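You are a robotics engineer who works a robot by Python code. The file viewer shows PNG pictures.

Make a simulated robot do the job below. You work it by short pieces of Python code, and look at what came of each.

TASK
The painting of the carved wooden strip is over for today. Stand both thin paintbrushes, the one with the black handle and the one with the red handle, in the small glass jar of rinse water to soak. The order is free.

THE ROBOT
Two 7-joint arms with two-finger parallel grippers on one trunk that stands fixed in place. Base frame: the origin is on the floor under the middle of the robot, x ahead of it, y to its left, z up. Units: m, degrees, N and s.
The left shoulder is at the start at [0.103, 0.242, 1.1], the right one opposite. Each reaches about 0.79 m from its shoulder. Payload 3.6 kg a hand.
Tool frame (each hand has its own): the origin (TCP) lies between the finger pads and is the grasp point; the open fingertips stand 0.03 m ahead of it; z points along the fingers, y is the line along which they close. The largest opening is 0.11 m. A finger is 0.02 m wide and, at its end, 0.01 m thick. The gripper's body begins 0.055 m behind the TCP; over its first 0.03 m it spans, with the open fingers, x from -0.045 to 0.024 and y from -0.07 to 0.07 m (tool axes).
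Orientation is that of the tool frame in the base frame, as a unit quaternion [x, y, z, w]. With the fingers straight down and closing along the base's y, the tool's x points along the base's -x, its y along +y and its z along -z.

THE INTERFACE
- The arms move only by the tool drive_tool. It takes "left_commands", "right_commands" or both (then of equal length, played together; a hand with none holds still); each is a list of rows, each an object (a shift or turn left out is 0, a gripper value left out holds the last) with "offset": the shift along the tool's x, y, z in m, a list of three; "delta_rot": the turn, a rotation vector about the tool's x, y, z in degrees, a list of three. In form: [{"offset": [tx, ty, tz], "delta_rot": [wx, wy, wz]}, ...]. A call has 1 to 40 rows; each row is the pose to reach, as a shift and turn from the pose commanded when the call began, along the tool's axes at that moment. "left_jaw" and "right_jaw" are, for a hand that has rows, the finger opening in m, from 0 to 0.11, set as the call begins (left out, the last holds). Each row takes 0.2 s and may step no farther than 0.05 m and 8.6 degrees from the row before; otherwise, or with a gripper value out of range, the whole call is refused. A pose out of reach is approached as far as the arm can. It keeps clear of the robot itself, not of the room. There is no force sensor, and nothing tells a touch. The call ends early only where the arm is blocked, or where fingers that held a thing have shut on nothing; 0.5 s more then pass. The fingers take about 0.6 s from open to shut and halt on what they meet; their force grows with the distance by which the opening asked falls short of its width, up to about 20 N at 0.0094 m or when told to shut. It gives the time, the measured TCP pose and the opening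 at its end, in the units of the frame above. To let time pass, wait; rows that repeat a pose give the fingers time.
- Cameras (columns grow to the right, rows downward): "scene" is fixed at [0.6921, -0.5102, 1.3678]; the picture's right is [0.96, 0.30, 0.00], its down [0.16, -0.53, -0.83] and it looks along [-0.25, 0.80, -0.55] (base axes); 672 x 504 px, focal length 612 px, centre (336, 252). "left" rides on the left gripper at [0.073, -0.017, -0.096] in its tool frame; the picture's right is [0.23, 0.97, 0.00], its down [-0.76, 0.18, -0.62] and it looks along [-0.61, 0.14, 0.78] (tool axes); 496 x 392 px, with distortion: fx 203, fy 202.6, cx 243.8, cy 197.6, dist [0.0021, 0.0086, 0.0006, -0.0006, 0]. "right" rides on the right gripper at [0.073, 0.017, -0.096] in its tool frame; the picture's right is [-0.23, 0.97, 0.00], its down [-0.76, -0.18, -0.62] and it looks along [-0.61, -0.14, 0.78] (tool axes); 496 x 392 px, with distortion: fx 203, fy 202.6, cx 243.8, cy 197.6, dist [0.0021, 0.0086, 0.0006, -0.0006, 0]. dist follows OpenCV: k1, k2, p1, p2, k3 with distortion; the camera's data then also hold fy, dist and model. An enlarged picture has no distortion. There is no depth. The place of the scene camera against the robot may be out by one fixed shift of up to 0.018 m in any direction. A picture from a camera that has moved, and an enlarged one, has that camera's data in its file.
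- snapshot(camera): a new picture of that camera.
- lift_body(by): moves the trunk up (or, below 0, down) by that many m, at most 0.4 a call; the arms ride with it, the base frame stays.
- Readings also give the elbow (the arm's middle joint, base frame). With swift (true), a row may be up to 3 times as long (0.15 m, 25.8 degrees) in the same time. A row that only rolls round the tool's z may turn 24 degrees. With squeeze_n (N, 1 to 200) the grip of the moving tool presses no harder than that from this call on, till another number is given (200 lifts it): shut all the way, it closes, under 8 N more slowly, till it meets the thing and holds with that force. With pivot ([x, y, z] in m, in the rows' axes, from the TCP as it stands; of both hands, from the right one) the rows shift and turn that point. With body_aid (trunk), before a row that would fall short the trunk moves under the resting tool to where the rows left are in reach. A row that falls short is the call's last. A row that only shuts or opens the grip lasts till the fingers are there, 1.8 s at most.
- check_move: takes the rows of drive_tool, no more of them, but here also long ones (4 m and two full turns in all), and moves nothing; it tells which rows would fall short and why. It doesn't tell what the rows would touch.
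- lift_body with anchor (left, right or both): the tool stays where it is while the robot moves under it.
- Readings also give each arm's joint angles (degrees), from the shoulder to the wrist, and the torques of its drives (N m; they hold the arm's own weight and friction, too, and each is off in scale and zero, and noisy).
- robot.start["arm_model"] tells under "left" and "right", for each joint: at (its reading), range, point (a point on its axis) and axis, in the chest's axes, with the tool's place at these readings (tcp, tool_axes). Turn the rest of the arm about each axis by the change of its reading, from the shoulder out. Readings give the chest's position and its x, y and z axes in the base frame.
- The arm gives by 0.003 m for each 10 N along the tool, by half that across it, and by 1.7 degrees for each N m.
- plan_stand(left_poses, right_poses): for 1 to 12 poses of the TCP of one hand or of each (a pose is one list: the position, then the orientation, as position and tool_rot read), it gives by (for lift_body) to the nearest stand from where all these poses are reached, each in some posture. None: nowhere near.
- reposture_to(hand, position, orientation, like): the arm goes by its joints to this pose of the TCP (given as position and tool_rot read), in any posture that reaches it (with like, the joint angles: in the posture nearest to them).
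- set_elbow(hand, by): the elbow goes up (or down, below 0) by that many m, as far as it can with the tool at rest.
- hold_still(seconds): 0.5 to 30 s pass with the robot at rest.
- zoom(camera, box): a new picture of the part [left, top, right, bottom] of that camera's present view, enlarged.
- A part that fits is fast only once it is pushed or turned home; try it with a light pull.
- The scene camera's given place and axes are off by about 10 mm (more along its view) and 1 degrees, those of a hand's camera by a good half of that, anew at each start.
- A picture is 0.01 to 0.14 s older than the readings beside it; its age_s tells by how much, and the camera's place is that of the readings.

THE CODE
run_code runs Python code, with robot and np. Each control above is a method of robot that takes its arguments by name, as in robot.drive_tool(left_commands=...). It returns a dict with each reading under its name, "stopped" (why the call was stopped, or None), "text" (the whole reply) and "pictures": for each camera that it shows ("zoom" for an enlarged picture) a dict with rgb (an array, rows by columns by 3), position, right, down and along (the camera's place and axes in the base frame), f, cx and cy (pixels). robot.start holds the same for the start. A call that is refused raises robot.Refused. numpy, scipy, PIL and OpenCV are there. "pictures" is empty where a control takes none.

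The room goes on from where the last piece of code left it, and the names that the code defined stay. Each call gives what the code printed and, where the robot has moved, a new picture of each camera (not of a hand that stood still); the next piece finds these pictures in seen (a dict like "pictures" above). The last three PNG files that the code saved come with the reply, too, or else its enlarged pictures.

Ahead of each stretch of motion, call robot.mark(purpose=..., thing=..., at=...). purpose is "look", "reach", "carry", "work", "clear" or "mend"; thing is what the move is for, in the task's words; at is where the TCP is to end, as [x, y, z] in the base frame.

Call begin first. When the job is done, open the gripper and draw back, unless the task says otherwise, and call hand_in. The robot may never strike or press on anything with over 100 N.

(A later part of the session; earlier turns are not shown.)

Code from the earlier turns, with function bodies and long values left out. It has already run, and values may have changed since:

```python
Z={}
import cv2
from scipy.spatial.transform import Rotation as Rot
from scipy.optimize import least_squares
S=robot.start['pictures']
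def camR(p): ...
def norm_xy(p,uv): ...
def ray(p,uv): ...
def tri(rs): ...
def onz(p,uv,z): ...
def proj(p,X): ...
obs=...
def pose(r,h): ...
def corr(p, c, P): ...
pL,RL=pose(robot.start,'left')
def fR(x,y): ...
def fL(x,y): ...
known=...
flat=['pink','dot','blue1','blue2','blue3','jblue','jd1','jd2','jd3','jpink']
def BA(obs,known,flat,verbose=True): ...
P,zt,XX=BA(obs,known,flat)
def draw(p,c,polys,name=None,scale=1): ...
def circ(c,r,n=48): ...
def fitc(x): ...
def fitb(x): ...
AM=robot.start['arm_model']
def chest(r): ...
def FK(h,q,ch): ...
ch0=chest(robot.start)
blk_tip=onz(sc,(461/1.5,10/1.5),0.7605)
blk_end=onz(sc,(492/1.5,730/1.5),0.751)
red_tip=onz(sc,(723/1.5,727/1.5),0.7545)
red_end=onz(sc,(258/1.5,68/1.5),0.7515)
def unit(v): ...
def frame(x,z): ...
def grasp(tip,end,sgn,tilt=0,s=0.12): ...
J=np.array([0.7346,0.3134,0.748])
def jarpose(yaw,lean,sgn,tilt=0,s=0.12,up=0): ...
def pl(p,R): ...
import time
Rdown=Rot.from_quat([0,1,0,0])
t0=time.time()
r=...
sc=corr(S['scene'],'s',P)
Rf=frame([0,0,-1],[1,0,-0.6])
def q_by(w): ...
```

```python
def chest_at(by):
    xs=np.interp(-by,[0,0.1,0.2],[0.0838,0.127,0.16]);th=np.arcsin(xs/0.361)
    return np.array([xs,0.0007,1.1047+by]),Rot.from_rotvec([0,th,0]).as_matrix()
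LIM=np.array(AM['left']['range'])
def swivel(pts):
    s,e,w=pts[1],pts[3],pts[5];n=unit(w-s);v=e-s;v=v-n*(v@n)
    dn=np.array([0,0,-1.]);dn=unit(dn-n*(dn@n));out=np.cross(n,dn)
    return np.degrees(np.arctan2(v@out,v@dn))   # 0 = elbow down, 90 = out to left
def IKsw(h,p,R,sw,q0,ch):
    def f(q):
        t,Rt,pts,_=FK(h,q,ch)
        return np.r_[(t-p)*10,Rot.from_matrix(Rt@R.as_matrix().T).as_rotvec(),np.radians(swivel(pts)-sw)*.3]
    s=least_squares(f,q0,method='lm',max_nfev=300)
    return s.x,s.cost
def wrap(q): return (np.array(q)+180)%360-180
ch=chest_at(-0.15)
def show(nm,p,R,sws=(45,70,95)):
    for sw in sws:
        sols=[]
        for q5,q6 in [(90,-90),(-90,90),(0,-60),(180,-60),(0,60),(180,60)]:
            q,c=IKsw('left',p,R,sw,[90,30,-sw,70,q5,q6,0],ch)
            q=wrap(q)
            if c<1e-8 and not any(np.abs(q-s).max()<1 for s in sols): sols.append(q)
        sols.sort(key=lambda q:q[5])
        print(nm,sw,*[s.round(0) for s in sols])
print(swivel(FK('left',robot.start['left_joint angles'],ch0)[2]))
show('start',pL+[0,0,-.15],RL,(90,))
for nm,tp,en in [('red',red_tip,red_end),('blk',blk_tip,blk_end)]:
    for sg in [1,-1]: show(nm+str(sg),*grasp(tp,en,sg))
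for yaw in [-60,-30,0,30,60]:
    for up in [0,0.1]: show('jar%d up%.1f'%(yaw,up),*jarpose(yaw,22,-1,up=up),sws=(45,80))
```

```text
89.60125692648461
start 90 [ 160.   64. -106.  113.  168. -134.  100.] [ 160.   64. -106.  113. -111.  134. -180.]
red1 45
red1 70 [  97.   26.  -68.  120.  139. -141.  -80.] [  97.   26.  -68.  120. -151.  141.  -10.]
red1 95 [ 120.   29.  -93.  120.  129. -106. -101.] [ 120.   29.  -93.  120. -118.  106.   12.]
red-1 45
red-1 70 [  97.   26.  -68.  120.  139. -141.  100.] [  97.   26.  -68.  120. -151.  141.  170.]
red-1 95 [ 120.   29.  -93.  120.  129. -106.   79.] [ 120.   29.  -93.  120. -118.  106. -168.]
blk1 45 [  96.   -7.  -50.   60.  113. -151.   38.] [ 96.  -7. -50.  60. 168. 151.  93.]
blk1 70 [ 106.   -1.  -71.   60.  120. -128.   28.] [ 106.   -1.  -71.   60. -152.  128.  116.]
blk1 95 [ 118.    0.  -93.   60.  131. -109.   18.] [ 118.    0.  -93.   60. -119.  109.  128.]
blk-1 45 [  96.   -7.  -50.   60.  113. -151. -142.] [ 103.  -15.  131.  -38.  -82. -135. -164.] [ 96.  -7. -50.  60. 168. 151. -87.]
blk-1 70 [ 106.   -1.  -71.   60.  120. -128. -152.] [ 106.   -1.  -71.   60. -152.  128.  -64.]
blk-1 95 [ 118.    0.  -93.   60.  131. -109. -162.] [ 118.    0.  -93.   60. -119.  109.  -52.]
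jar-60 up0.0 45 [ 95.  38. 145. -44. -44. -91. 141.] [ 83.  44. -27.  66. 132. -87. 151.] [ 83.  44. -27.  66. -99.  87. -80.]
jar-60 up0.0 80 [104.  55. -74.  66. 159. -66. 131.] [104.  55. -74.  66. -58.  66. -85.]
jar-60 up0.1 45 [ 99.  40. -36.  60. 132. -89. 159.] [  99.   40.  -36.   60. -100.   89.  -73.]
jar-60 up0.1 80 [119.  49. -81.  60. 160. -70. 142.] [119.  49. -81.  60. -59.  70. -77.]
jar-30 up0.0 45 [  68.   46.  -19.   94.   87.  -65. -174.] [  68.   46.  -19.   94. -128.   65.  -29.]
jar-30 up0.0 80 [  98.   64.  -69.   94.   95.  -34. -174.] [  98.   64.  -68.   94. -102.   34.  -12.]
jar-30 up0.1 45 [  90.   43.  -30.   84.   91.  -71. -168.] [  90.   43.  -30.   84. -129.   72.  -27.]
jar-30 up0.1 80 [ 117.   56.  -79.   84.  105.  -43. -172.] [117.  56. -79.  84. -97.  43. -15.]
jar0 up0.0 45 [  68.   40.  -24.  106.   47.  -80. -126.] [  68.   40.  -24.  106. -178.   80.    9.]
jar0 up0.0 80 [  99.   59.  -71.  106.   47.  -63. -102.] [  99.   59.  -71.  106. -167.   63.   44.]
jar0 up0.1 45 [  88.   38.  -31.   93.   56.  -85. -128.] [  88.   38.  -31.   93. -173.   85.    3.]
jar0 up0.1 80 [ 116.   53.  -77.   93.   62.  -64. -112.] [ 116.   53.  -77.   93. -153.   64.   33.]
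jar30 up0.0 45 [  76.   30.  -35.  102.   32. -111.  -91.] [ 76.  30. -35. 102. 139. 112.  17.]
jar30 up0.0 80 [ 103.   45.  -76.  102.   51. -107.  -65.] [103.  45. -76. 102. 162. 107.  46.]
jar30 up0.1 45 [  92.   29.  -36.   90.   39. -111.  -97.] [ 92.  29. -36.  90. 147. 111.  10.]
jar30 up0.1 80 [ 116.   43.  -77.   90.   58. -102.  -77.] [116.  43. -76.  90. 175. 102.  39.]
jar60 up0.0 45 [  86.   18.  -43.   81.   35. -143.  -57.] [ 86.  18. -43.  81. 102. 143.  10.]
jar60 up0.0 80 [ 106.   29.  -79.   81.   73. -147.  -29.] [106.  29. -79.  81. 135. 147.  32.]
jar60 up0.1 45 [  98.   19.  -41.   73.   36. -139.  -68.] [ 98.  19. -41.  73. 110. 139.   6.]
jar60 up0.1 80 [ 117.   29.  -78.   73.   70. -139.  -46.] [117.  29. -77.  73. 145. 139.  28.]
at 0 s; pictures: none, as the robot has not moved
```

```python
from scipy.spatial.transform import Slerp
for by in [-0.05,-0.1,-0.15]:
    c_=chest_at(by)
    for sw in [75,82,90,97]:
        q,c=IKsw('left',pL+[0,0,by],RL,sw,robot.start['left_joint angles'],c_);print(by,sw,q.round(0),c<1e-8)
def bez(pts,t):
    pts=[np.array(p,float) for p in pts]
    while len(pts)>1: pts=[a*(1-t)+b*t for a,b in zip(pts[:-1],pts[1:])]
    return pts[0]
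def sm(t,a=0,b=1):
    t=np.clip((t-a)/(b-a),0,1);return t*t*(3-2*t)
def sample(fn,vmax=0.035,wmax=7.0,ramp=3,nmin=2):
    ts=np.linspace(0,1,301);ps=[fn(t) for t in ts]
    d=[np.hypot(np.linalg.norm(b[0]-a[0])/vmax,np.degrees((a[1].inv()*b[1]).magnitude())/wmax) for a,b in zip(ps[:-1],ps[1:])]
    L=np.r_[0,np.cumsum(d)]+np.arange(301)*1e-9
    n=nmin
    while True:
        v=np.array([min(1,(i+1)/(ramp+1),(n-i)/(ramp+1)) for i in range(n)])
        if v.sum()>=L[-1]: break
        n+=1
    s=np.cumsum(v)/v.sum()*L[-1]
    return [fn(t) for t in np.interp(s,L,ts)]
def rows(poses,p0,R0):
    return [{'offset':[float(v) for v in R0.inv().apply(p-p0)],'delta_rot':[float(v) for v in (R0.inv()*R).as_rotvec(degrees=True)]} for p,R in poses]
def rep(r):
    print('stopped',r['stopped'])
    for k in ['time_s','left_position','left_tool_rot','left_grip_width','left_joint angles','left_joint torques','left_elbow','right_position','right_tool_rot','chest position']:
        if k in r: print(k,r[k])
gp,gR=grasp(blk_tip,blk_end,1,s=0.12);print(gp,gR.as_quat())
```

```text
-0.05 75 [ 123.   59.  -72.  105.  181. -162.  124.] True
-0.05 82 [ 134.   60.  -86.  105.  170. -147.  109.] True
-0.05 90 [ 146.   60. -102.  105.  165. -135.   97.] True
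-0.05 97 [ 156.   58. -115.  105.  163. -126.   89.] True
-0.1 75 [ 128.   62.  -72.  110.  183. -162.  127.] True
-0.1 82 [ 140.   63.  -87.  110.  173. -147.  111.] True
-0.1 90 [ 153.   62. -104.  110.  167. -134.   99.] True
-0.1 97 [ 164.   60. -118.  110.  164. -126.   90.] True
-0.15 75 [ 132.   64.  -73.  113.  185. -161.  128.] True
-0.15 82 [ 145.   65.  -88.  113.  174. -146.  112.] True
-0.15 90 [ 160.   64. -106.  113.  168. -134.  100.] True
-0.15 97 [ 171.   62. -121.  113.  165. -125.   91.] True
[ 0.6435 -0.0187  0.7814] [0.6198 0.7848 0.     0.    ]
at 0 s; pictures: none, as the robot has not moved
```

```python
cmd=[pL.copy(),RL]
LOG=[]
def go(poses,jaw=None,check=True,**kw):
    rw=rows(poses,*cmd)
    if check:
        c=robot.check_move(left_commands=rw);print('check:',c['text'][:400])
        globals()['lastcheck']=c
    a=dict(left_commands=rw,**kw)
    if jaw is not None: a['left_jaw']=jaw
    r=robot.drive_tool(**a);LOG.append(r)
    cmd[0],cmd[1]=np.array(poses[-1][0]),poses[-1][1]
    rep(r);p,R=pose(r,'left');print('err',p-cmd[0],(R*cmd[1].inv()).as_rotvec(degrees=True))
    return r
p1=np.array([0.59,0.07,1.04]);sl=Slerp([0,1],Rot.concatenate([RL,gR]))
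path=sample(lambda t:(pL+(p1-pL)*t,sl(t)),vmax=0.045,wmax=8.4,ramp=2)
c=robot.check_move(left_commands=rows(path,*cmd));print(len(path),{k:v for k,v in c.items() if k!='pictures'})
```

```text
14 {'stopped': None, 'text': 'every row is in reach', 'every row is in reach': ''}
at 0 s; pictures: scene
```

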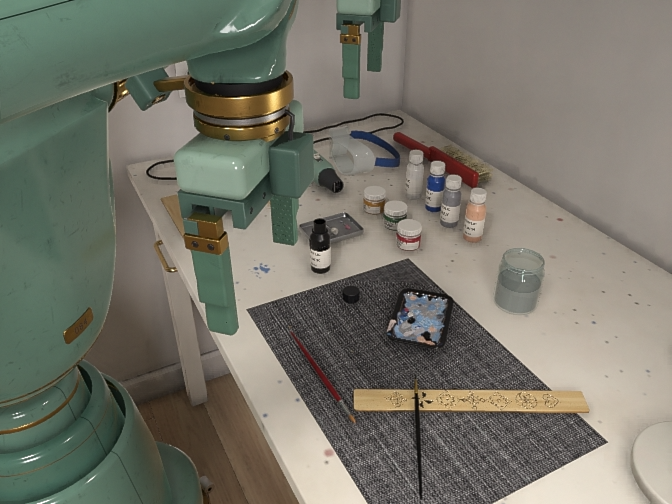

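```python
robot.mark(purpose='reach',thing='paintbrush with the black handle',at=[float(v) for v in gp])
r1=go(path,jaw=0.035,check=False)
V1=r1['pictures'] if r1['pictures'] else robot.snapshot(camera='left')['pictures']
print(V1.keys())
r2=robot.lift_body(by=-0.15);rep(r2);print(r2['text'])
```

```text
stopped None
time_s 3.5
left_position [0.5908, 0.07, 1.0395]
left_tool_rot [0.619, 0.786, -0.001, 0.001]
left_grip_width 0.0354
left_joint angles [109.6, 12.2, -74.0, 67.4, 141.9, -138.4, 32.2]
left_joint torques [16.4, -0.14, 6.88, 0.47, -0.15, -0.03, -0.12]
left_elbow [0.4104, 0.2779, 1.139]
right_position [0.5179, -0.1556, 1.1082]
right_tool_rot [-0.001, 1.0, 0.0, -0.001]
chest position [0.0839, -0.0004, 1.1026]
err [ 0.0008  0.     -0.0005] [-0.1609 -0.0189  0.155 ]
dict_keys(['left'])
stopped None
time_s 6.0
left_position [0.589, 0.0682, 0.8901]
left_tool_rot [0.618, 0.786, 0.0, 0.001]
left_grip_width 0.0354
left_joint angles [133.7, 20.5, -90.9, 87.9, 147.2, -118.4, 31.9]
left_joint torques [13.95, 1.01, 7.47, -1.04, -0.14, 0.06, -0.07]
left_elbow [0.4589, 0.3236, 1.0404]
right_position [0.5155, -0.1549, 0.9601]
right_tool_rot [-0.001, 1.0, 0.0, 0.002]
chest position [0.1535, -0.0002, 0.9533]
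time_s: 6.0
left_position: [0.589, 0.0682, 0.8901]
left_tool_rot: [0.618, 0.786, 0.0, 0.001]
left_grip_width: 0.0354
left_joint angles: [133.7, 20.5, -90.9, 87.9, 147.2, -118.4, 31.9]
left_joint torques: [13.95, 1.01, 7.47, -1.04, -0.14, 0.06, -0.07]
left_elbow: [0.4589, 0.3236, 1.0404]
right_position: [0.5155, -0.1549, 0.9601]
right_tool_rot: [-0.001, 1.0, 0.0, 0.002]
right_grip_width: 0.11
right_joint angles: [150.3, 37.8, -95.9, 105.4, -100.5, 120.8, -153.1]
right_joint torques: [11.8, -0.63, 6.93, -2.43, 0.23, 0.11, 0.16]
right_elbow: [0.3861, -0.4117, 1.0965]
trunk travel left (down, up): [-0.067, 0.696]
chest position: [0.1535, -0.0002, 0.9533]
chest axes: [[0.9059, 0.0, -0.4236], [0.0, 1.0, 0.0], [0.4236, 0.0, 0.9059]]
at 6 s; pictures: scene, right, left
```

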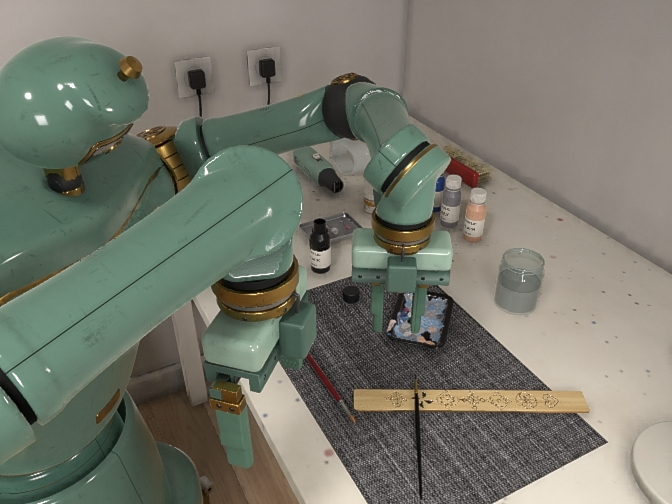

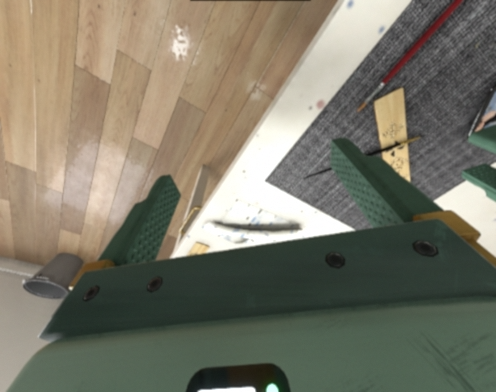

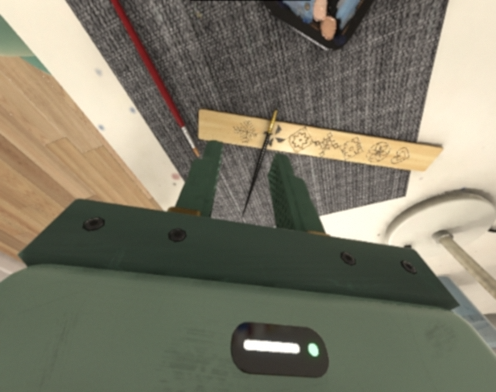

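```python
V2=dict(seen)
Z['l2a']=robot.zoom(camera='left',box=[70,40,250,182])['pictures']['zoom']
Z['l2b']=robot.zoom(camera='left',box=[180,95,345,225])['pictures']['zoom']
Z['r2']=robot.zoom(camera='right',box=[255,0,496,190])['pictures']['zoom']
for k,c in [('l2a','l'),('l2b','l'),('r2','r')]:
    q=corr(Z[k],c,P);print(k,Z[k]['position'],{n:tuple((proj(q,X)*2).round(0)) for n,X in XX.items() if (proj(q,X)>0).all() and (proj(q,X)<[496,390]).all()})
    draw(Z[k],c,[],k+'.png',2)
```

```text
l2a [0.5553 0.1361 0.9881] {'red_tip': (np.float64(699.0), np.float64(630.0)), 'red_fer': (np.float64(606.0), np.float64(471.0)), 'strip1': (np.float64(700.0), np.float64(374.0)), 'strip2': (np.float64(697.0), np.float64(532.0)), 'pink': (np.float64(573.0), np.float64(745.0)), 'blue1': (np.float64(337.0), np.float64(383.0)), 'blue2': (np.float64(169.0), np.float64(479.0)), 'blue3': (np.float64(156.0), np.float64(177.0))}
l2b [0.5553 0.1361 0.9881] {'red_tip': (np.float64(111.0), np.float64(361.0)), 'red_fer': (np.float64(10.0), np.float64(188.0)), 'blk_end': (np.float64(371.0), np.float64(724.0)), 'blk_fer': (np.float64(525.0), np.float64(227.0)), 'blk_fer2': (np.float64(570.0), np.float64(89.0)), 'strip1': (np.float64(111.0), np.float64(82.0)), 'strip2': (np.float64(108.0), np.float64(254.0))}
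r2 [ 0.444  -0.1404  1.0544] {'red_tip': (np.float64(440.0), np.float64(448.0)), 'red_fer': (np.float64(545.0), np.float64(332.0)), 'blk_end': (np.float64(215.0), np.float64(726.0)), 'blk_fer': (np.float64(615.0), np.float64(587.0)), 'blk_fer2': (np.float64(693.0), np.float64(557.0)), 'strip1': (np.float64(623.0), np.float64(350.0)), 'strip2': (np.float64(509.0), np.float64(407.0)), 'pink': (np.float64(287.0), np.float64(419.0)), 'dot': (np.float64(244.0), np.float64(435.0)), 'blue1': (np.float64(533.0), np.float64(116.0)), 'blue2': (np.float64(406.0), np.float64(11.0)), 'matc': (np.float64(55.0), np.float64(737.0))}
at 6 s; pictures: l2a.png, l2b.png, r2.png
```

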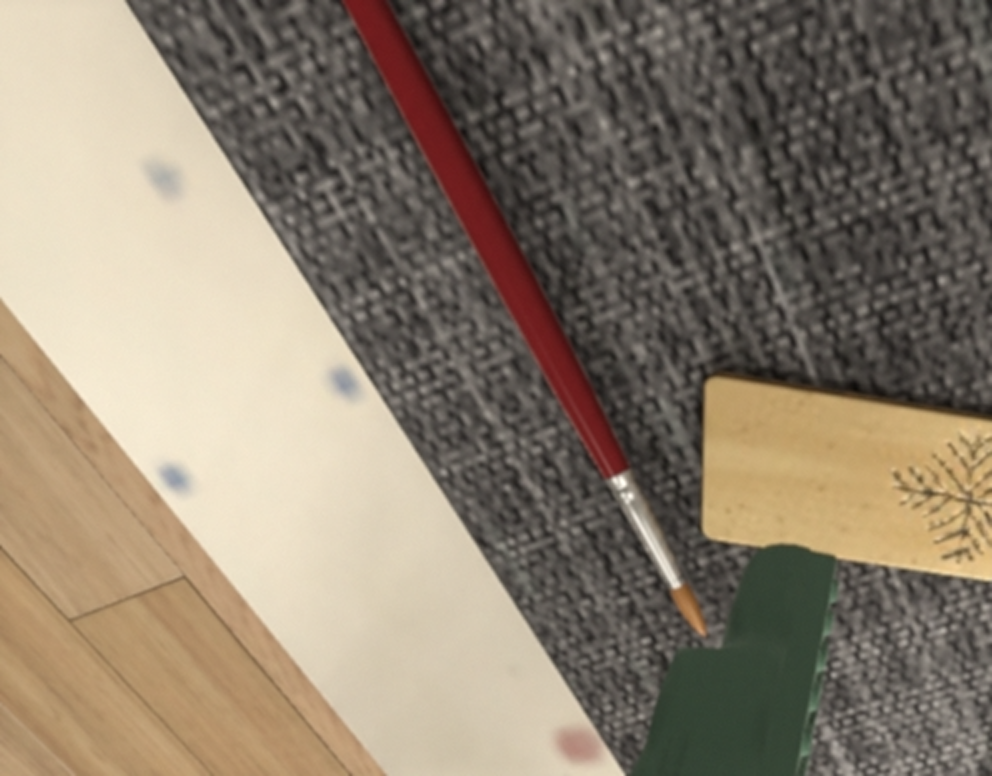

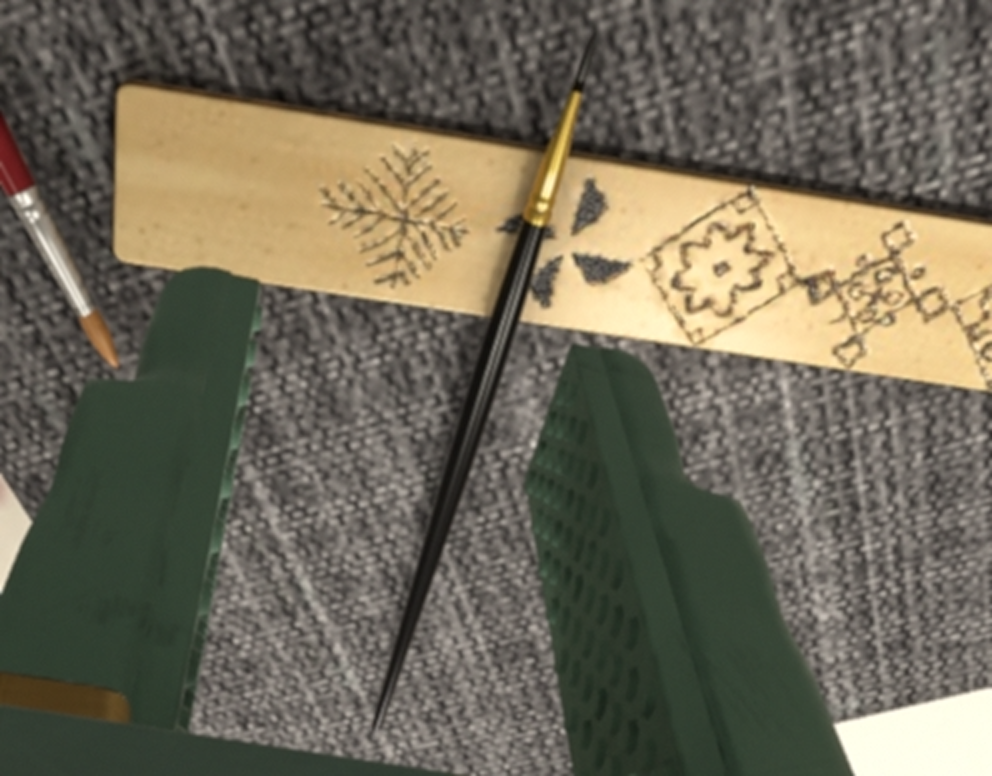

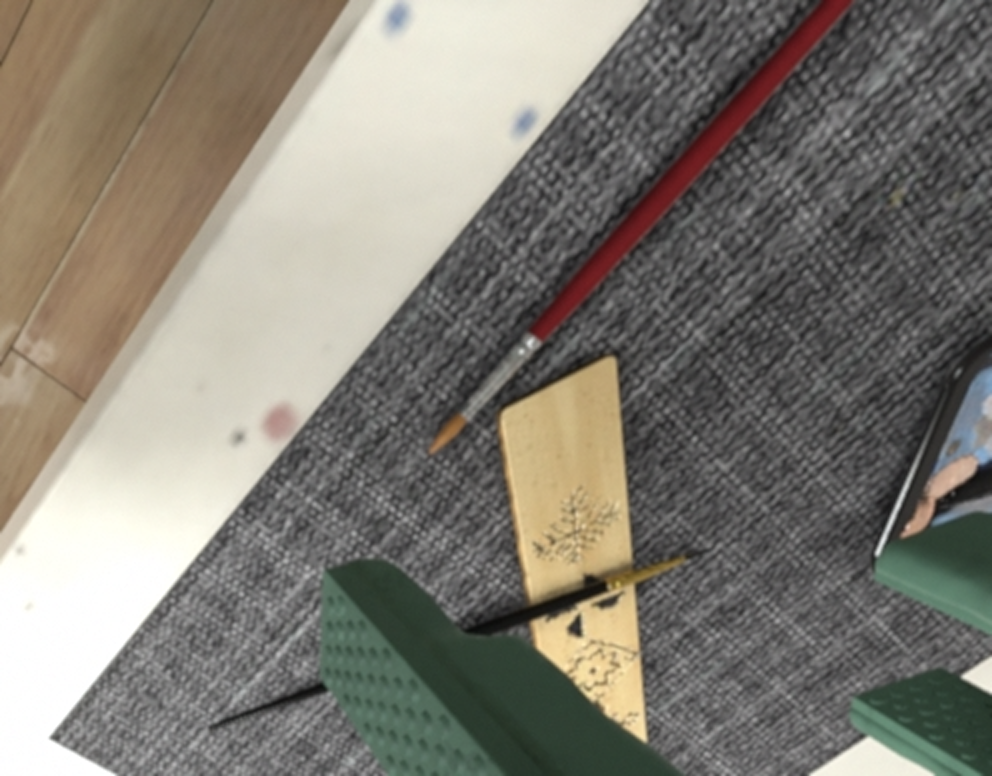

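```python
def add(k,c,d,scale=2):
    for n,uv in d.items(): obs.setdefault(n,[]).append((c,Z[k],tuple((np.array(uv)+.5)/scale-.5)))
add('l2a','l',dict(red_tip=(706,636),red_fer=(617,473),strip1=(705,375),strip2=(702,537),pink=(579,745),blue1=(344,382),blue2=(175,478),blue3=(164,178)))
add('l2b','l',dict(blk_end=(374,735),blk_fer=(534,224),blk_fer2=(578,91),blk_tip=(594,34)))
add('r2','r',dict(red_tip=(430,453),red_fer=(535,338),blk_end=(210,727),blk_fer=(606,587),blk_fer2=(684,559),strip1=(615,353),strip2=(500,410),pink=(279,421),dot=(238,436),blue1=(524,122),blue2=(397,17),matc=(50,738),blk_tip=(707,550)))
add('blk','s',dict(blk_tip=(461,10)),1.5)
def pid(p): return tuple(np.round(p['position'],4))
def BA2(obs,known,flat,verbose=True):
    names=list(obs)
    pids=sorted({pid(p) for k in names for c,p,uv in obs[k] if c!='s'});n0=19+6*len(pids)
    X0=np.array([tri([ray(corr(p,c,P),uv) for c,p,uv in obs[k]])[0] for k in names])
    def unpack(x):
        return {'s':x[0:6],'r':x[6:12],'l':x[12:18]},x[18],dict(zip(pids,x[19:n0].reshape(-1,6))),x[n0:].reshape(-1,3)
    def res(x):
        P,zt,D,X=unpack(x);r=[]
        r+=list(P['s'][:3]/0.01)+list(P['s'][3:]/np.radians(1))
        for c in 'rl': r+=list(P[c][:3]/0.005)+list(P[c][3:]/np.radians(.6))
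        for d in D.values(): r+=list(d[:3]/0.0006)+list(d[3:]/np.radians(.12))
        cache={}
        def cc(p,c):
            if id(p) not in cache: cache[id(p)]=corr(p,c,{c:P[c]+(D[pid(p)] if c!='s' else 0)})
            return cache[id(p)]
        for c,p,uv,Xk,s in known: r+=list((proj(corr(p,c,P),Xk)-uv)/s)
        for k,Xi in zip(names,X):
            for c,p,uv in obs[k]:
                s=max(1.0,p['f']/(1200 if c=='s' else 500))*(3 if k=='rim' else 1)*(0.5 if k.startswith('m_') else 1)
                r+=list((proj(cc(p,c),Xi)-uv)/s)
            if k in flat: r.append((Xi[2]-zt)/0.0003)
        return np.array(r)
    x0=np.r_[P['s'],P['r'],P['l'],0.749,np.zeros(6*len(pids)),X0.ravel()]
    sol=least_squares(res,x0,loss='soft_l1',f_scale=2,x_scale=0.01,max_nfev=15)
    P_,zt,D,X=unpack(sol.x)
    sd=np.sqrt(np.diag(np.linalg.inv(sol.jac.T@sol.jac)))
    if verbose:
        for c in P_: print(c,P_[c][:3],np.degrees(P_[c][3:]))
        for k,d in D.items(): print(np.array(k),d[:3],np.degrees(d[3:]))
        print('zt',zt,sd[18],'cost',sol.cost)
        for i,k in enumerate(names): print(k,X[i],sd[n0+3*i:n0+3+3*i])
    return P_,zt,dict(zip(names,X)),D
P,zt,XX,D=BA2(obs,known,flat)
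cmd=list(pose(r2,'left'))
gp,gR=grasp(XX['blk_tip'],XX['blk_end'],1,s=0.12);print(gp)
seq=[(gp+[0,0,0.03],gR),(gp,gR),(gp+[0,0,0.08],gR),jarpose(-25,22,1,up=0.11),jarpose(-25,22,1)]
print(robot.check_move(left_commands=rows(seq,*cmd))['text'])
```

```text
s [ 0.0029 -0.003   0.0008] [-0.711  -0.2774 -0.0967]
r [-0.005   0.0013  0.0035] [0.7299 0.4609 0.2682]
l [0.0013 0.0062 0.0013] [-0.2421 -0.551   0.7814]
[0.4027 0.298  1.2065] [ 0.0002  0.0002 -0.0004] [-0.0556  0.0027  0.0422]
[ 0.444  -0.1404  1.0544] [ 0.0004  0.0001 -0.0004] [0.0091 0.1719 0.0279]
[ 0.4447 -0.1387  1.2041] [-0.0001  0.0001 -0.0001] [ 0.0132 -0.0923 -0.0138]
[0.5553 0.1361 0.9881] [-0.0002  0.      0.0003] [ 0.037  -0.0175 -0.0484]
zt 0.7472565217624924 0.0012452625854384813 cost 32.58422425023737
red_tip [ 0.5606 -0.0035  0.7539] [0.0008 0.0007 0.0013]
red_fer [0.5314 0.0249 0.7545] [0.0008 0.0007 0.0013]
red_end [0.4193 0.1367 0.7513] [0.0008 0.0008 0.0015]
blk_end [ 0.6597 -0.0822  0.7493] [0.0011 0.0008 0.0015]
blk_fer [0.6243 0.0639 0.7591] [0.0009 0.0007 0.0013]
blk_fer2 [0.6191 0.0891 0.7591] [0.0008 0.0007 0.0013]
strip1 [0.5425 0.0517 0.7527] [0.0007 0.0007 0.0013]
strip2 [0.5524 0.0186 0.7523] [0.0008 0.0007 0.0013]
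pink [ 0.5407 -0.0522  0.7472] [0.0008 0.0007 0.0013]
dot [ 0.5426 -0.0663  0.7473] [0.0008 0.0007 0.0013]
blue1 [0.4747 0.0155 0.7472] [0.0008 0.0007 0.0012]
blue2 [ 0.4438 -0.0217  0.7472] [0.0008 0.0007 0.0013]
blue3 [0.4396 0.0394 0.7473] [0.0008 0.0007 0.0013]
matc [ 0.6494 -0.1498  0.7483] [0.0014 0.001  0.002 ]
jblue [0.7569 0.2858 0.7473] [0.0013 0.0016 0.0013]
jd1 [0.8286 0.3246 0.7473] [0.0015 0.0019 0.0013]
jd2 [0.8318 0.2923 0.7473] [0.0015 0.0018 0.0013]
jd3 [0.7994 0.3078 0.7473] [0.0014 0.0018 0.0013]
jpink [0.7922 0.4656 0.7473] [0.0015 0.0019 0.0013]
rim [0.7359 0.3133 0.8312] [0.0023 0.003  0.0032]
mat2 [0.549  0.3833 0.7485] [0.0018 0.0027 0.0032]
blk_tip [0.617  0.0983 0.7582] [0.0009 0.0008 0.0015]
[ 0.6446 -0.0184  0.7794]
every row is in reach
at 6 s; pictures: scene
```

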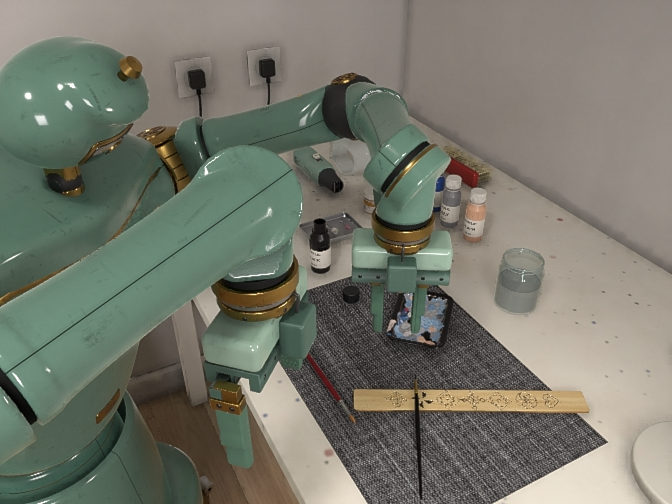

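```python
robot.mark(purpose='reach',thing='paintbrush with the black handle',at=[float(v) for v in gp])
p0,R0=cmd;h=gp+[0,0,0.02];sl=Slerp([0,1],Rot.concatenate([R0,gR]))
path=sample(lambda t:(bez([p0,h+[0,0,0.04],h],t),sl(t)),vmax=0.03,ramp=2)
r3=go(path)
Z['l3']=robot.zoom(camera='left',box=[140,30,380,220])['pictures']['zoom']
Z['s3']=robot.zoom(camera='scene',box=[335,372,511,504])['pictures']['zoom']
def line(a,b,n=20): return [a+(b-a)*t for t in np.linspace(0,1,n)]
def tips(r):
    p,R=pose(r,'left');w=r['left_grip_width']/2
    return [p+R.apply([x,y,0.03]) for x in(-.01,.01) for y in(-w-.01,-w,w,w+.01)]
draw(Z['l3'],'l',[(line(XX['blk_tip'],XX['blk_end']),(255,0,0)),(tips(r3),(255,255,0))],'a.png',2)
draw(Z['s3'],'s',[(line(XX['blk_tip'],XX['blk_end']),(255,0,0)),(tips(r3),(255,255,0))],'b.png',1.5);
```

```text
check: every row is in reach
stopped None
time_s 8.4
left_position [0.6445, -0.0182, 0.8008]
left_tool_rot [0.621, 0.784, -0.002, -0.001]
left_grip_width 0.0354
left_joint angles [121.0, 1.8, -90.7, 63.5, 132.5, -112.6, 21.8]
left_joint torques [16.73, 0.42, 6.65, 0.01, -0.02, -0.05, -0.05]
left_elbow [0.4812, 0.2205, 0.9772]
right_position [0.5189, -0.1563, 0.9581]
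right_tool_rot [0.0, 1.0, 0.001, -0.001]
chest position [0.1537, 0.0005, 0.9535]
err [-0.0001  0.0002  0.0014] [-0.1086  0.232  -0.0616]
at 8 s; pictures: scene, left, a.png, b.png
```

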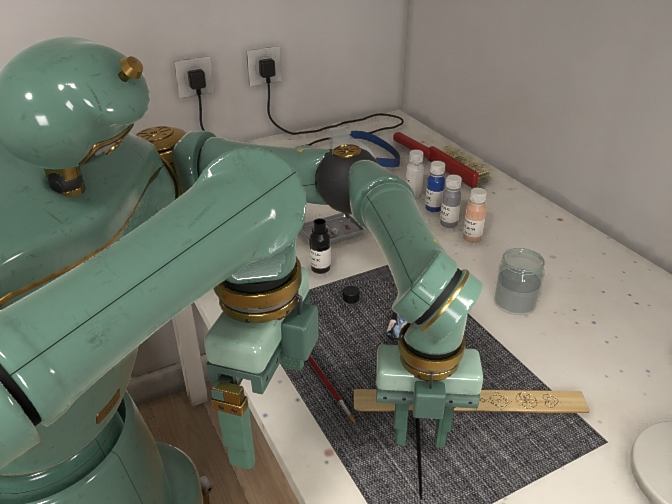

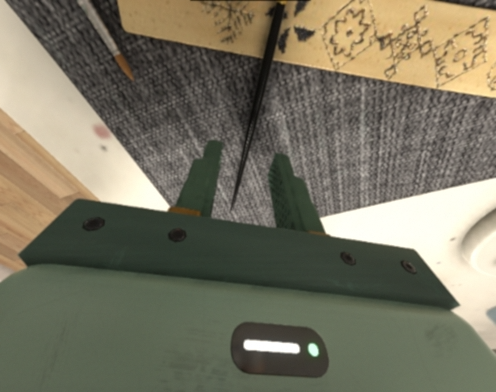

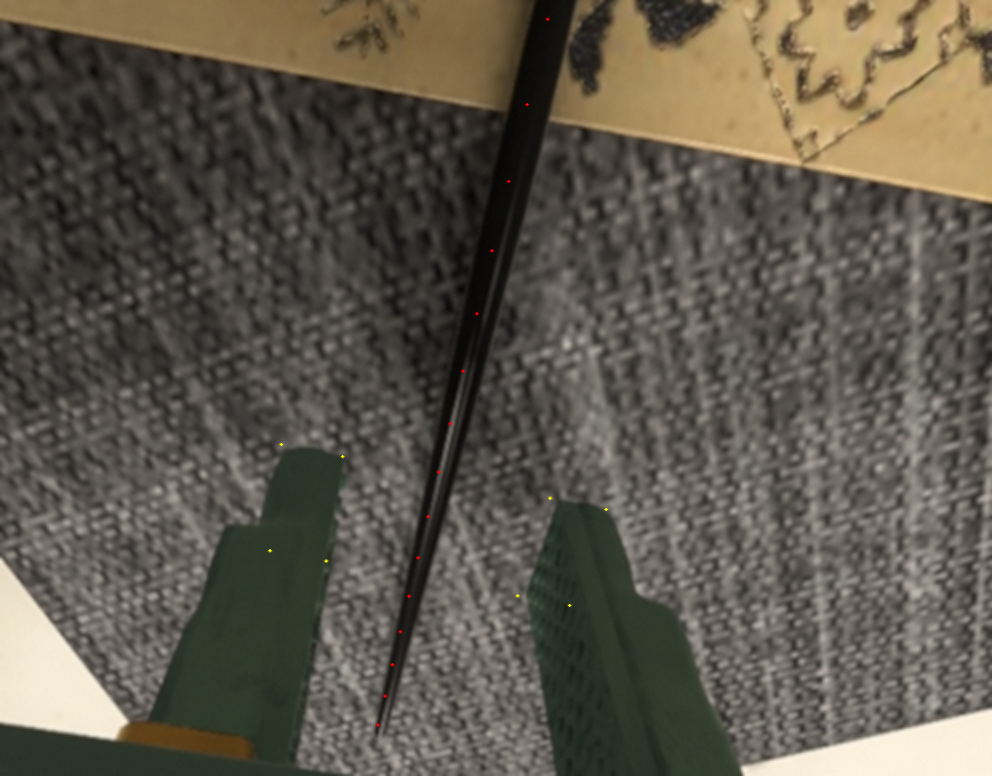

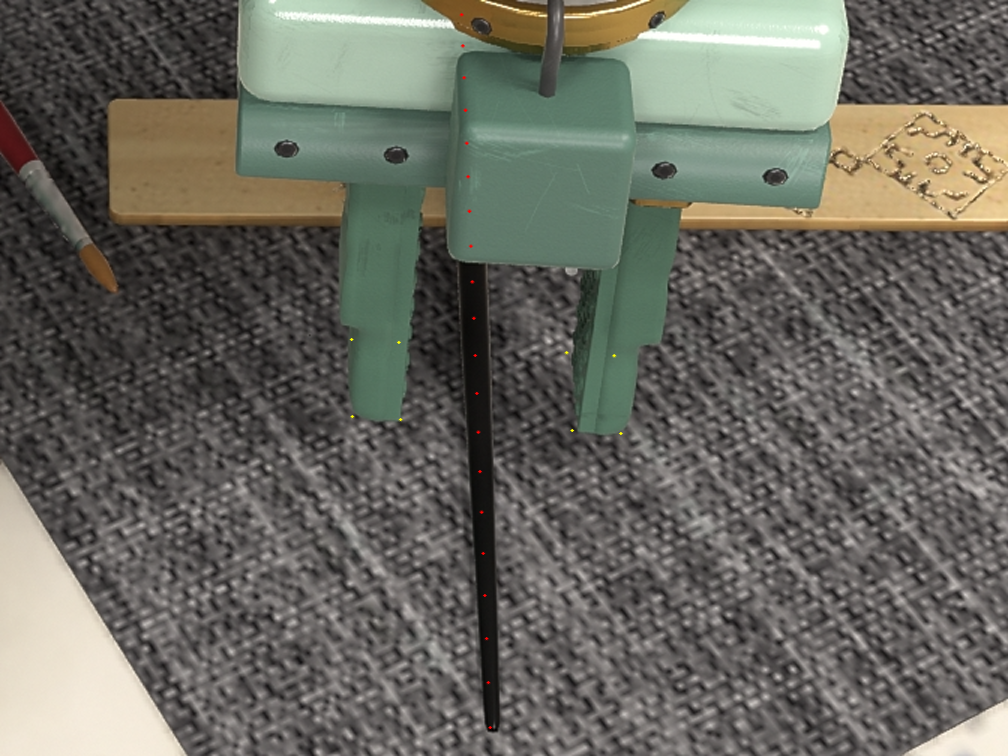

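```python
def ortho(p,c,ctr,z,u,v,half=0.03,res=0.0002):
    q=corr(p,c,P);g=np.arange(-half,half,res);A,B=np.meshgrid(g,g)
    X=np.array([ctr[0],ctr[1],z])+A[...,None]*u+B[...,None]*v
    cc=(X-q['position'])@camR(q)
    mx=(q['f']*cc[...,0]/cc[...,2]+q['cx']).astype('f4');my=(q['f']*cc[...,1]/cc[...,2]+q['cy']).astype('f4')
    im=cv2.remap(cv2.cvtColor(p['rgb'],cv2.COLOR_RGB2GRAY).astype('f4'),mx,my,cv2.INTER_LINEAR)
    return cv2.GaussianBlur(im,(0,0),2)/(cv2.GaussianBlur(im,(0,0),12)+1)
def match(pa,ca,pb,cb,ctr,z,u,v):
    A=ortho(pa,ca,ctr,z,u,v,0.017);B=ortho(pb,cb,ctr,z,u,v,0.011)
    m=cv2.matchTemplate(A,B,cv2.TM_CCOEFF_NORMED);_,mx,_,loc=cv2.minMaxLoc(m)
    d=(np.array(loc)-(np.array(m.shape[::-1])-1)/2)*0.0002
    X0=np.array([ctr[0],ctr[1],z]);Xa=X0+d[0]*u+d[1]*v
    oa=corr(pa,ca,P)['position'];ob=corr(pb,cb,P)['position']
    X,e=tri([(oa,unit(Xa-oa)),(ob,unit(X0-ob))]);return round(mx,2),d,X,round(e[0],4)
u=gR.apply([1,0,0]);v=gR.apply([0,1,0])
for a,b in [(0.02,0.02),(0.02,-0.02),(0.02,0.045),(0.02,-0.045),(0.0,0.06),(0.0,-0.05)]:
    print(match(Z['blk'],'s',Z['l3'],'l',gp+a*u+b*v,0.749,u,v))
print(tri([ray(corr(Z['l3'],'l',P),(378/2,735/2)),ray(corr(Z['s3'],'s',P),(492/1.5,729/1.5))]))
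print(FK('left',r3['left_joint angles'],chest(r3))[0])
```

```text
(0.97, array([ 0.002 , -0.0004]), array([0.6588, 0.0061, 0.7508]), np.float64(0.0001))
(0.95, array([ 0.0018, -0.0002]), array([ 0.6203, -0.0031,  0.7506]), np.float64(0.0002))
(0.98, array([ 0.002 , -0.0006]), array([0.6829, 0.0118, 0.7508]), np.float64(0.0001))
(0.98, array([ 0.0018, -0.0002]), array([ 0.5961, -0.0088,  0.7505]), np.float64(0.0003))
(0.98, array([ 0.0022, -0.0008]), array([ 0.7018, -0.004 ,  0.7508]), np.float64(0.0001))
(0.97, array([ 0.002 , -0.0002]), array([ 0.5958, -0.0292,  0.7505]), np.float64(0.0003))
(array([ 0.6604, -0.0837,  0.7511]), [np.float64(0.00013312278516566488), np.float64(0.00013312278516569679)])
[ 0.6437 -0.0172  0.8012]
at 8 s; pictures: none, as the robot has not moved
```

```python
p0,R0=cmd;g=p0+[0,0,-0.0193]
robot.mark(purpose='reach',thing='paintbrush with the black handle',at=[float(v) for v in g])
r4=go(sample(lambda t:(p0+(g-p0)*t,R0),vmax=0.009,ramp=1),check=False)
r5=go([(g,R0)],jaw=0.0,check=False)
Z['l5']=robot.zoom(camera='left',box=[180,90,320,200])['pictures']['zoom']
Z['s5']=robot.zoom(camera='scene',box=[335,372,511,504])['pictures']['zoom']
```

```text
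stopped None
time_s 9.5
left_position [0.6451, -0.0172, 0.7827]
left_tool_rot [0.621, 0.784, -0.001, -0.001]
left_grip_width 0.035
left_joint angles [118.9, 1.9, -91.0, 63.7, 129.8, -110.8, 20.9]
left_joint torques [14.75, 0.1, 5.97, 0.1, -0.06, 0.07, -0.1]
left_elbow [0.484, 0.2241, 0.9668]
right_position [0.5185, -0.1562, 0.9584]
right_tool_rot [0.0, 1.0, 0.0, 0.0]
chest position [0.1533, 0.0005, 0.9536]
err [0.0005 0.0012 0.0026] [-0.0188  0.1609 -0.0616]
stopped None
time_s 10.7
left_position [0.6442, -0.0184, 0.782]
left_tool_rot [0.62, 0.784, -0.001, -0.001]
left_grip_width 0.0046
left_joint angles [118.9, 1.8, -91.0, 63.6, 129.8, -110.9, 21.0]
left_joint torques [15.16, 0.4, 6.3, 0.19, -0.08, 0.03, -0.07]
left_elbow [0.4846, 0.2229, 0.9647]
right_position [0.5187, -0.1562, 0.9582]
right_tool_rot [0.0, 1.0, 0.0, -0.001]
chest position [0.1535, 0.0005, 0.9535]
err [-0.0004 -0.      0.0019] [-0.0188  0.161   0.0283]
at 11 s; pictures: scene, left, 230_zoom.png, 231_zoom.png
```

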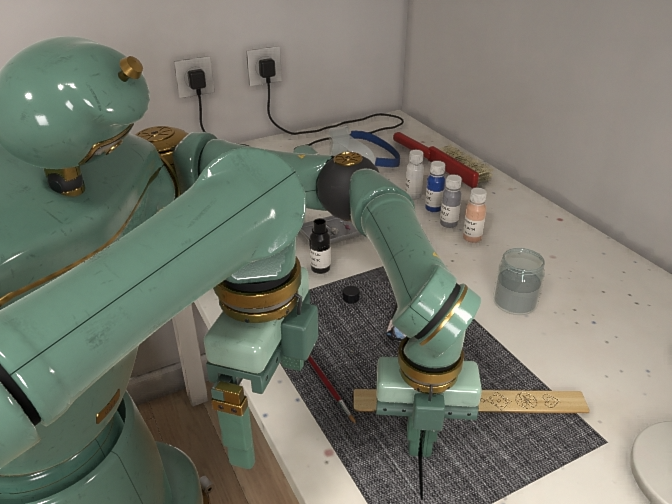

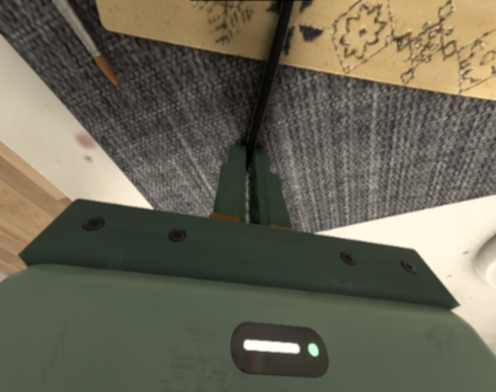

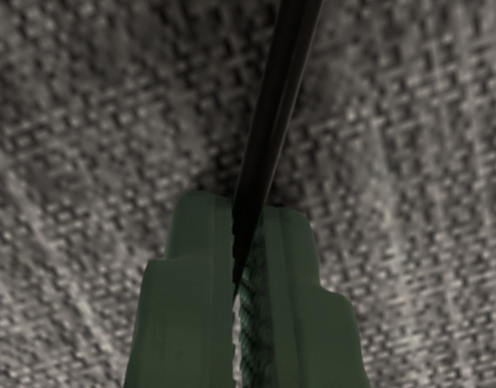

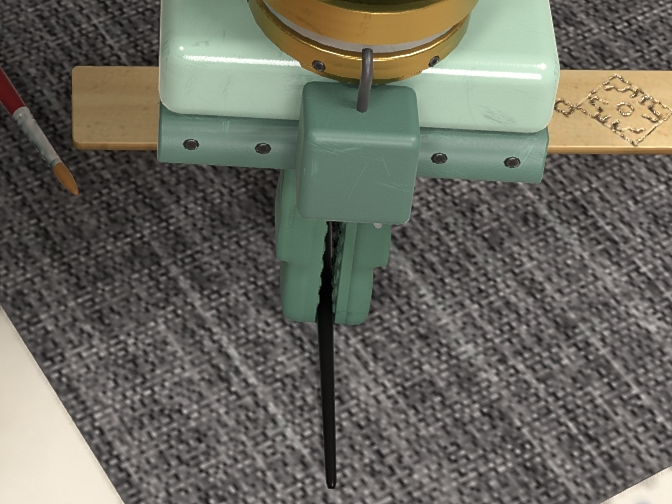

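```python
rim=least_squares(fitc,[.735,.313,.83,.03]).x;base=least_squares(fitb,[.735,.313,.03]).x;print(rim,base)
J=np.array([0.7358,0.3135,0.7485]);ZR=0.834
tipT=np.array([0.1195,0,0.0208]);endT=np.array([-0.0665,0,0.0303])
def brushpose(tip,yaw,lean,tipT,endT):
    u=np.array([np.cos(np.radians(yaw)),np.sin(np.radians(yaw)),0]);a=np.radians(lean)
    d=-u*np.sin(a)-np.array([0,0,1])*np.cos(a);z=u*np.cos(a)-np.array([0,0,1])*np.sin(a)
    dT=unit(tipT-endT);zT=unit(np.array([0,0,1])-dT*dT[2])
    R=frame(d,z)*frame(dT,zT).inv()
    return np.array(tip)-R.apply(tipT),R
def U(yaw): return np.array([np.cos(np.radians(yaw)),np.sin(np.radians(yaw)),0])
YB=-30
pa,Ra=brushpose(np.r_[J[:2],ZR+0.018]+U(YB)*0.008,YB,25,tipT,endT);print(pa)
p0,R0=cmd;sl=Slerp([0,1],Rot.concatenate([R0,Ra]))
fn=lambda t:(bez([p0,p0+[0,0,0.13],pa+[-0.02,-0.10,0.05],pa],t),sl(sm(t,0.08,0.95)))
path=sample(fn,vmax=0.04,wmax=8,ramp=3)
q=np.array(r5['left_joint angles']);ch=chest(r5)
for p,R in path:
    q,c=IKsw('left',p,R,85,q,ch);tp=p+R.apply(tipT)
    print(p,tp,round(np.linalg.norm(tp[:2]-J[:2]),3),(p+R.apply(endT))[2].round(3),q.round(0))
pf,Rf_=brushpose(np.r_[J[:2],0.757]-U(YB)*0.02,YB,25,tipT,endT)
print(pf,pf+Rf_.apply([0.073,-0.017,-0.096]),pf+Rf_.apply([0,0,-0.19]))
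print(len(path),robot.check_move(left_commands=rows(path+[(pf,Rf_)],*cmd))['text'])
```

```text
[0.7354 0.314  0.8321 0.03  ] [0.7358 0.3147 0.0337]
[0.7649 0.2967 0.9706]
[ 0.6448 -0.018   0.7898] [0.6173 0.0983 0.769 ] 0.246 0.759 [ 116.    1.  -84.   63.  127. -118.   25.]
[ 0.6462 -0.0149  0.8088] [0.6187 0.1014 0.788 ] 0.242 0.779 [ 117.    2.  -83.   63.  130. -120.   26.]
[ 0.6504 -0.0058  0.835 ] [0.6218 0.1098 0.8121] 0.233 0.806 [ 120.    3.  -82.   63.  133. -122.   27.]
[0.6573 0.0095 0.8619] [0.6254 0.1226 0.8317] 0.221 0.837 [ 122.    7.  -81.   66.  133. -120.   27.]
[0.6646 0.0258 0.8826] [0.629  0.1349 0.8434] 0.208 0.863 [ 124.   11.  -80.   70.  131. -116.   27.]
[0.672  0.0425 0.8997] [0.6331 0.1465 0.8509] 0.196 0.886 [ 125.   16.  -80.   74.  129. -110.   26.]
[0.6794 0.0595 0.9144] [0.6379 0.1573 0.8559] 0.184 0.908 [ 126.   21.  -80.   77.  127. -104.   26.]
[0.6868 0.0768 0.9272] [0.6437 0.1675 0.8592] 0.173 0.927 [127.  26. -80.  81. 124. -98.  25.]
[0.6943 0.0945 0.9387] [0.6504 0.1772 0.8616] 0.161 0.946 [128.  30. -81.  84. 121. -92.  25.]
[0.7018 0.1127 0.9488] [0.6582 0.1867 0.8632] 0.149 0.963 [129.  34. -81.  86. 118. -85.  25.]
[0.7095 0.1315 0.9579] [0.6671 0.1963 0.8645] 0.136 0.978 [129.  39. -82.  89. 114. -78.  24.]
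[0.7173 0.1511 0.9658] [0.677  0.2062 0.8656] 0.122 0.993 [129.  42. -83.  91. 111. -71.  24.]
[0.7253 0.1717 0.9726] [0.688  0.2169 0.8664] 0.108 1.006 [129.  46. -84.  92. 107. -64.  24.]
[0.7335 0.1937 0.9781] [0.7    0.2291 0.867 ] 0.092 1.017 [129.  50. -85.  93. 104. -58.  24.]
[0.7421 0.2178 0.9818] [0.7129 0.2437 0.8669] 0.073 1.026 [129.  53. -86.  93. 101. -51.  24.]
[0.7513 0.2455 0.9827] [0.7264 0.263  0.8653] 0.051 1.031 [128.  56. -87.  93.  99. -45.  21.]
[0.7585 0.2701 0.9797] [0.736  0.2834 0.8612] 0.03 1.03 [127.  58. -87.  91. 101. -41.  17.]
[0.7631 0.288  0.9744] [0.7409 0.3008 0.8558] 0.014 1.025 [126.  59. -88.  89. 105. -40.  11.]
[0.7649 0.2967 0.9706] [0.7427 0.3095 0.852 ] 0.008 1.021 [126.  59. -88.  88. 107. -39.   8.]
[0.7407 0.3107 0.8756] [0.6314 0.3542 0.844 ] [0.5882 0.3987 0.947 ]
19 every row is in reach
at 11 s; pictures: scene
```

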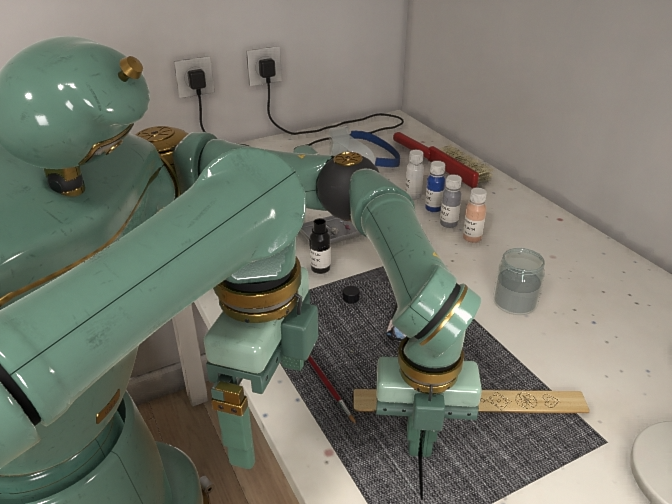

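```python
robot.mark(purpose='carry',thing='paintbrush with the black handle',at=[float(v) for v in pf])
r6=go(path,check=False)
Z['s6']=robot.zoom(camera='scene',box=[410,100,672,325])['pictures']['zoom']
Z['l6']=robot.snapshot(camera='left')['pictures']['left']
Z['r6']=robot.snapshot(camera='right')['pictures']['right']
p,R=pose(r6,'left')
ov=[(line(p+R.apply(tipT),p+R.apply(endT),10),(255,0,0)),(tips(r6),(255,255,0)),(circ(rim[:3],rim[3]),(0,0,255))]
draw(Z['s6'],'s',ov,'a.png',1.5);draw(Z['l6'],'l',ov,'b.png',1.5);draw(Z['r6'],'r',ov,'c.png',1.5);
```

```text
stopped None
time_s 14.9
left_position [0.7669, 0.296, 0.9714]
left_tool_rot [0.216, 0.801, -0.143, 0.539]
left_grip_width 0.0045
left_joint angles [106.5, 55.6, -59.0, 86.8, 99.4, -53.4, 12.0]
left_joint torques [14.36, 0.92, 7.56, 1.89, -0.08, 0.66, -0.02]
left_elbow [0.3685, 0.4844, 0.9322]
right_position [0.5188, -0.1564, 0.9582]
right_tool_rot [0.0, 1.0, 0.0, -0.001]
chest position [0.1527, 0.0005, 0.9548]
err [ 0.002  -0.0007  0.0008] [ 0.2407 -0.0146 -0.0379]
at 15 s; pictures: scene, left, a.png, b.png, c.png
```

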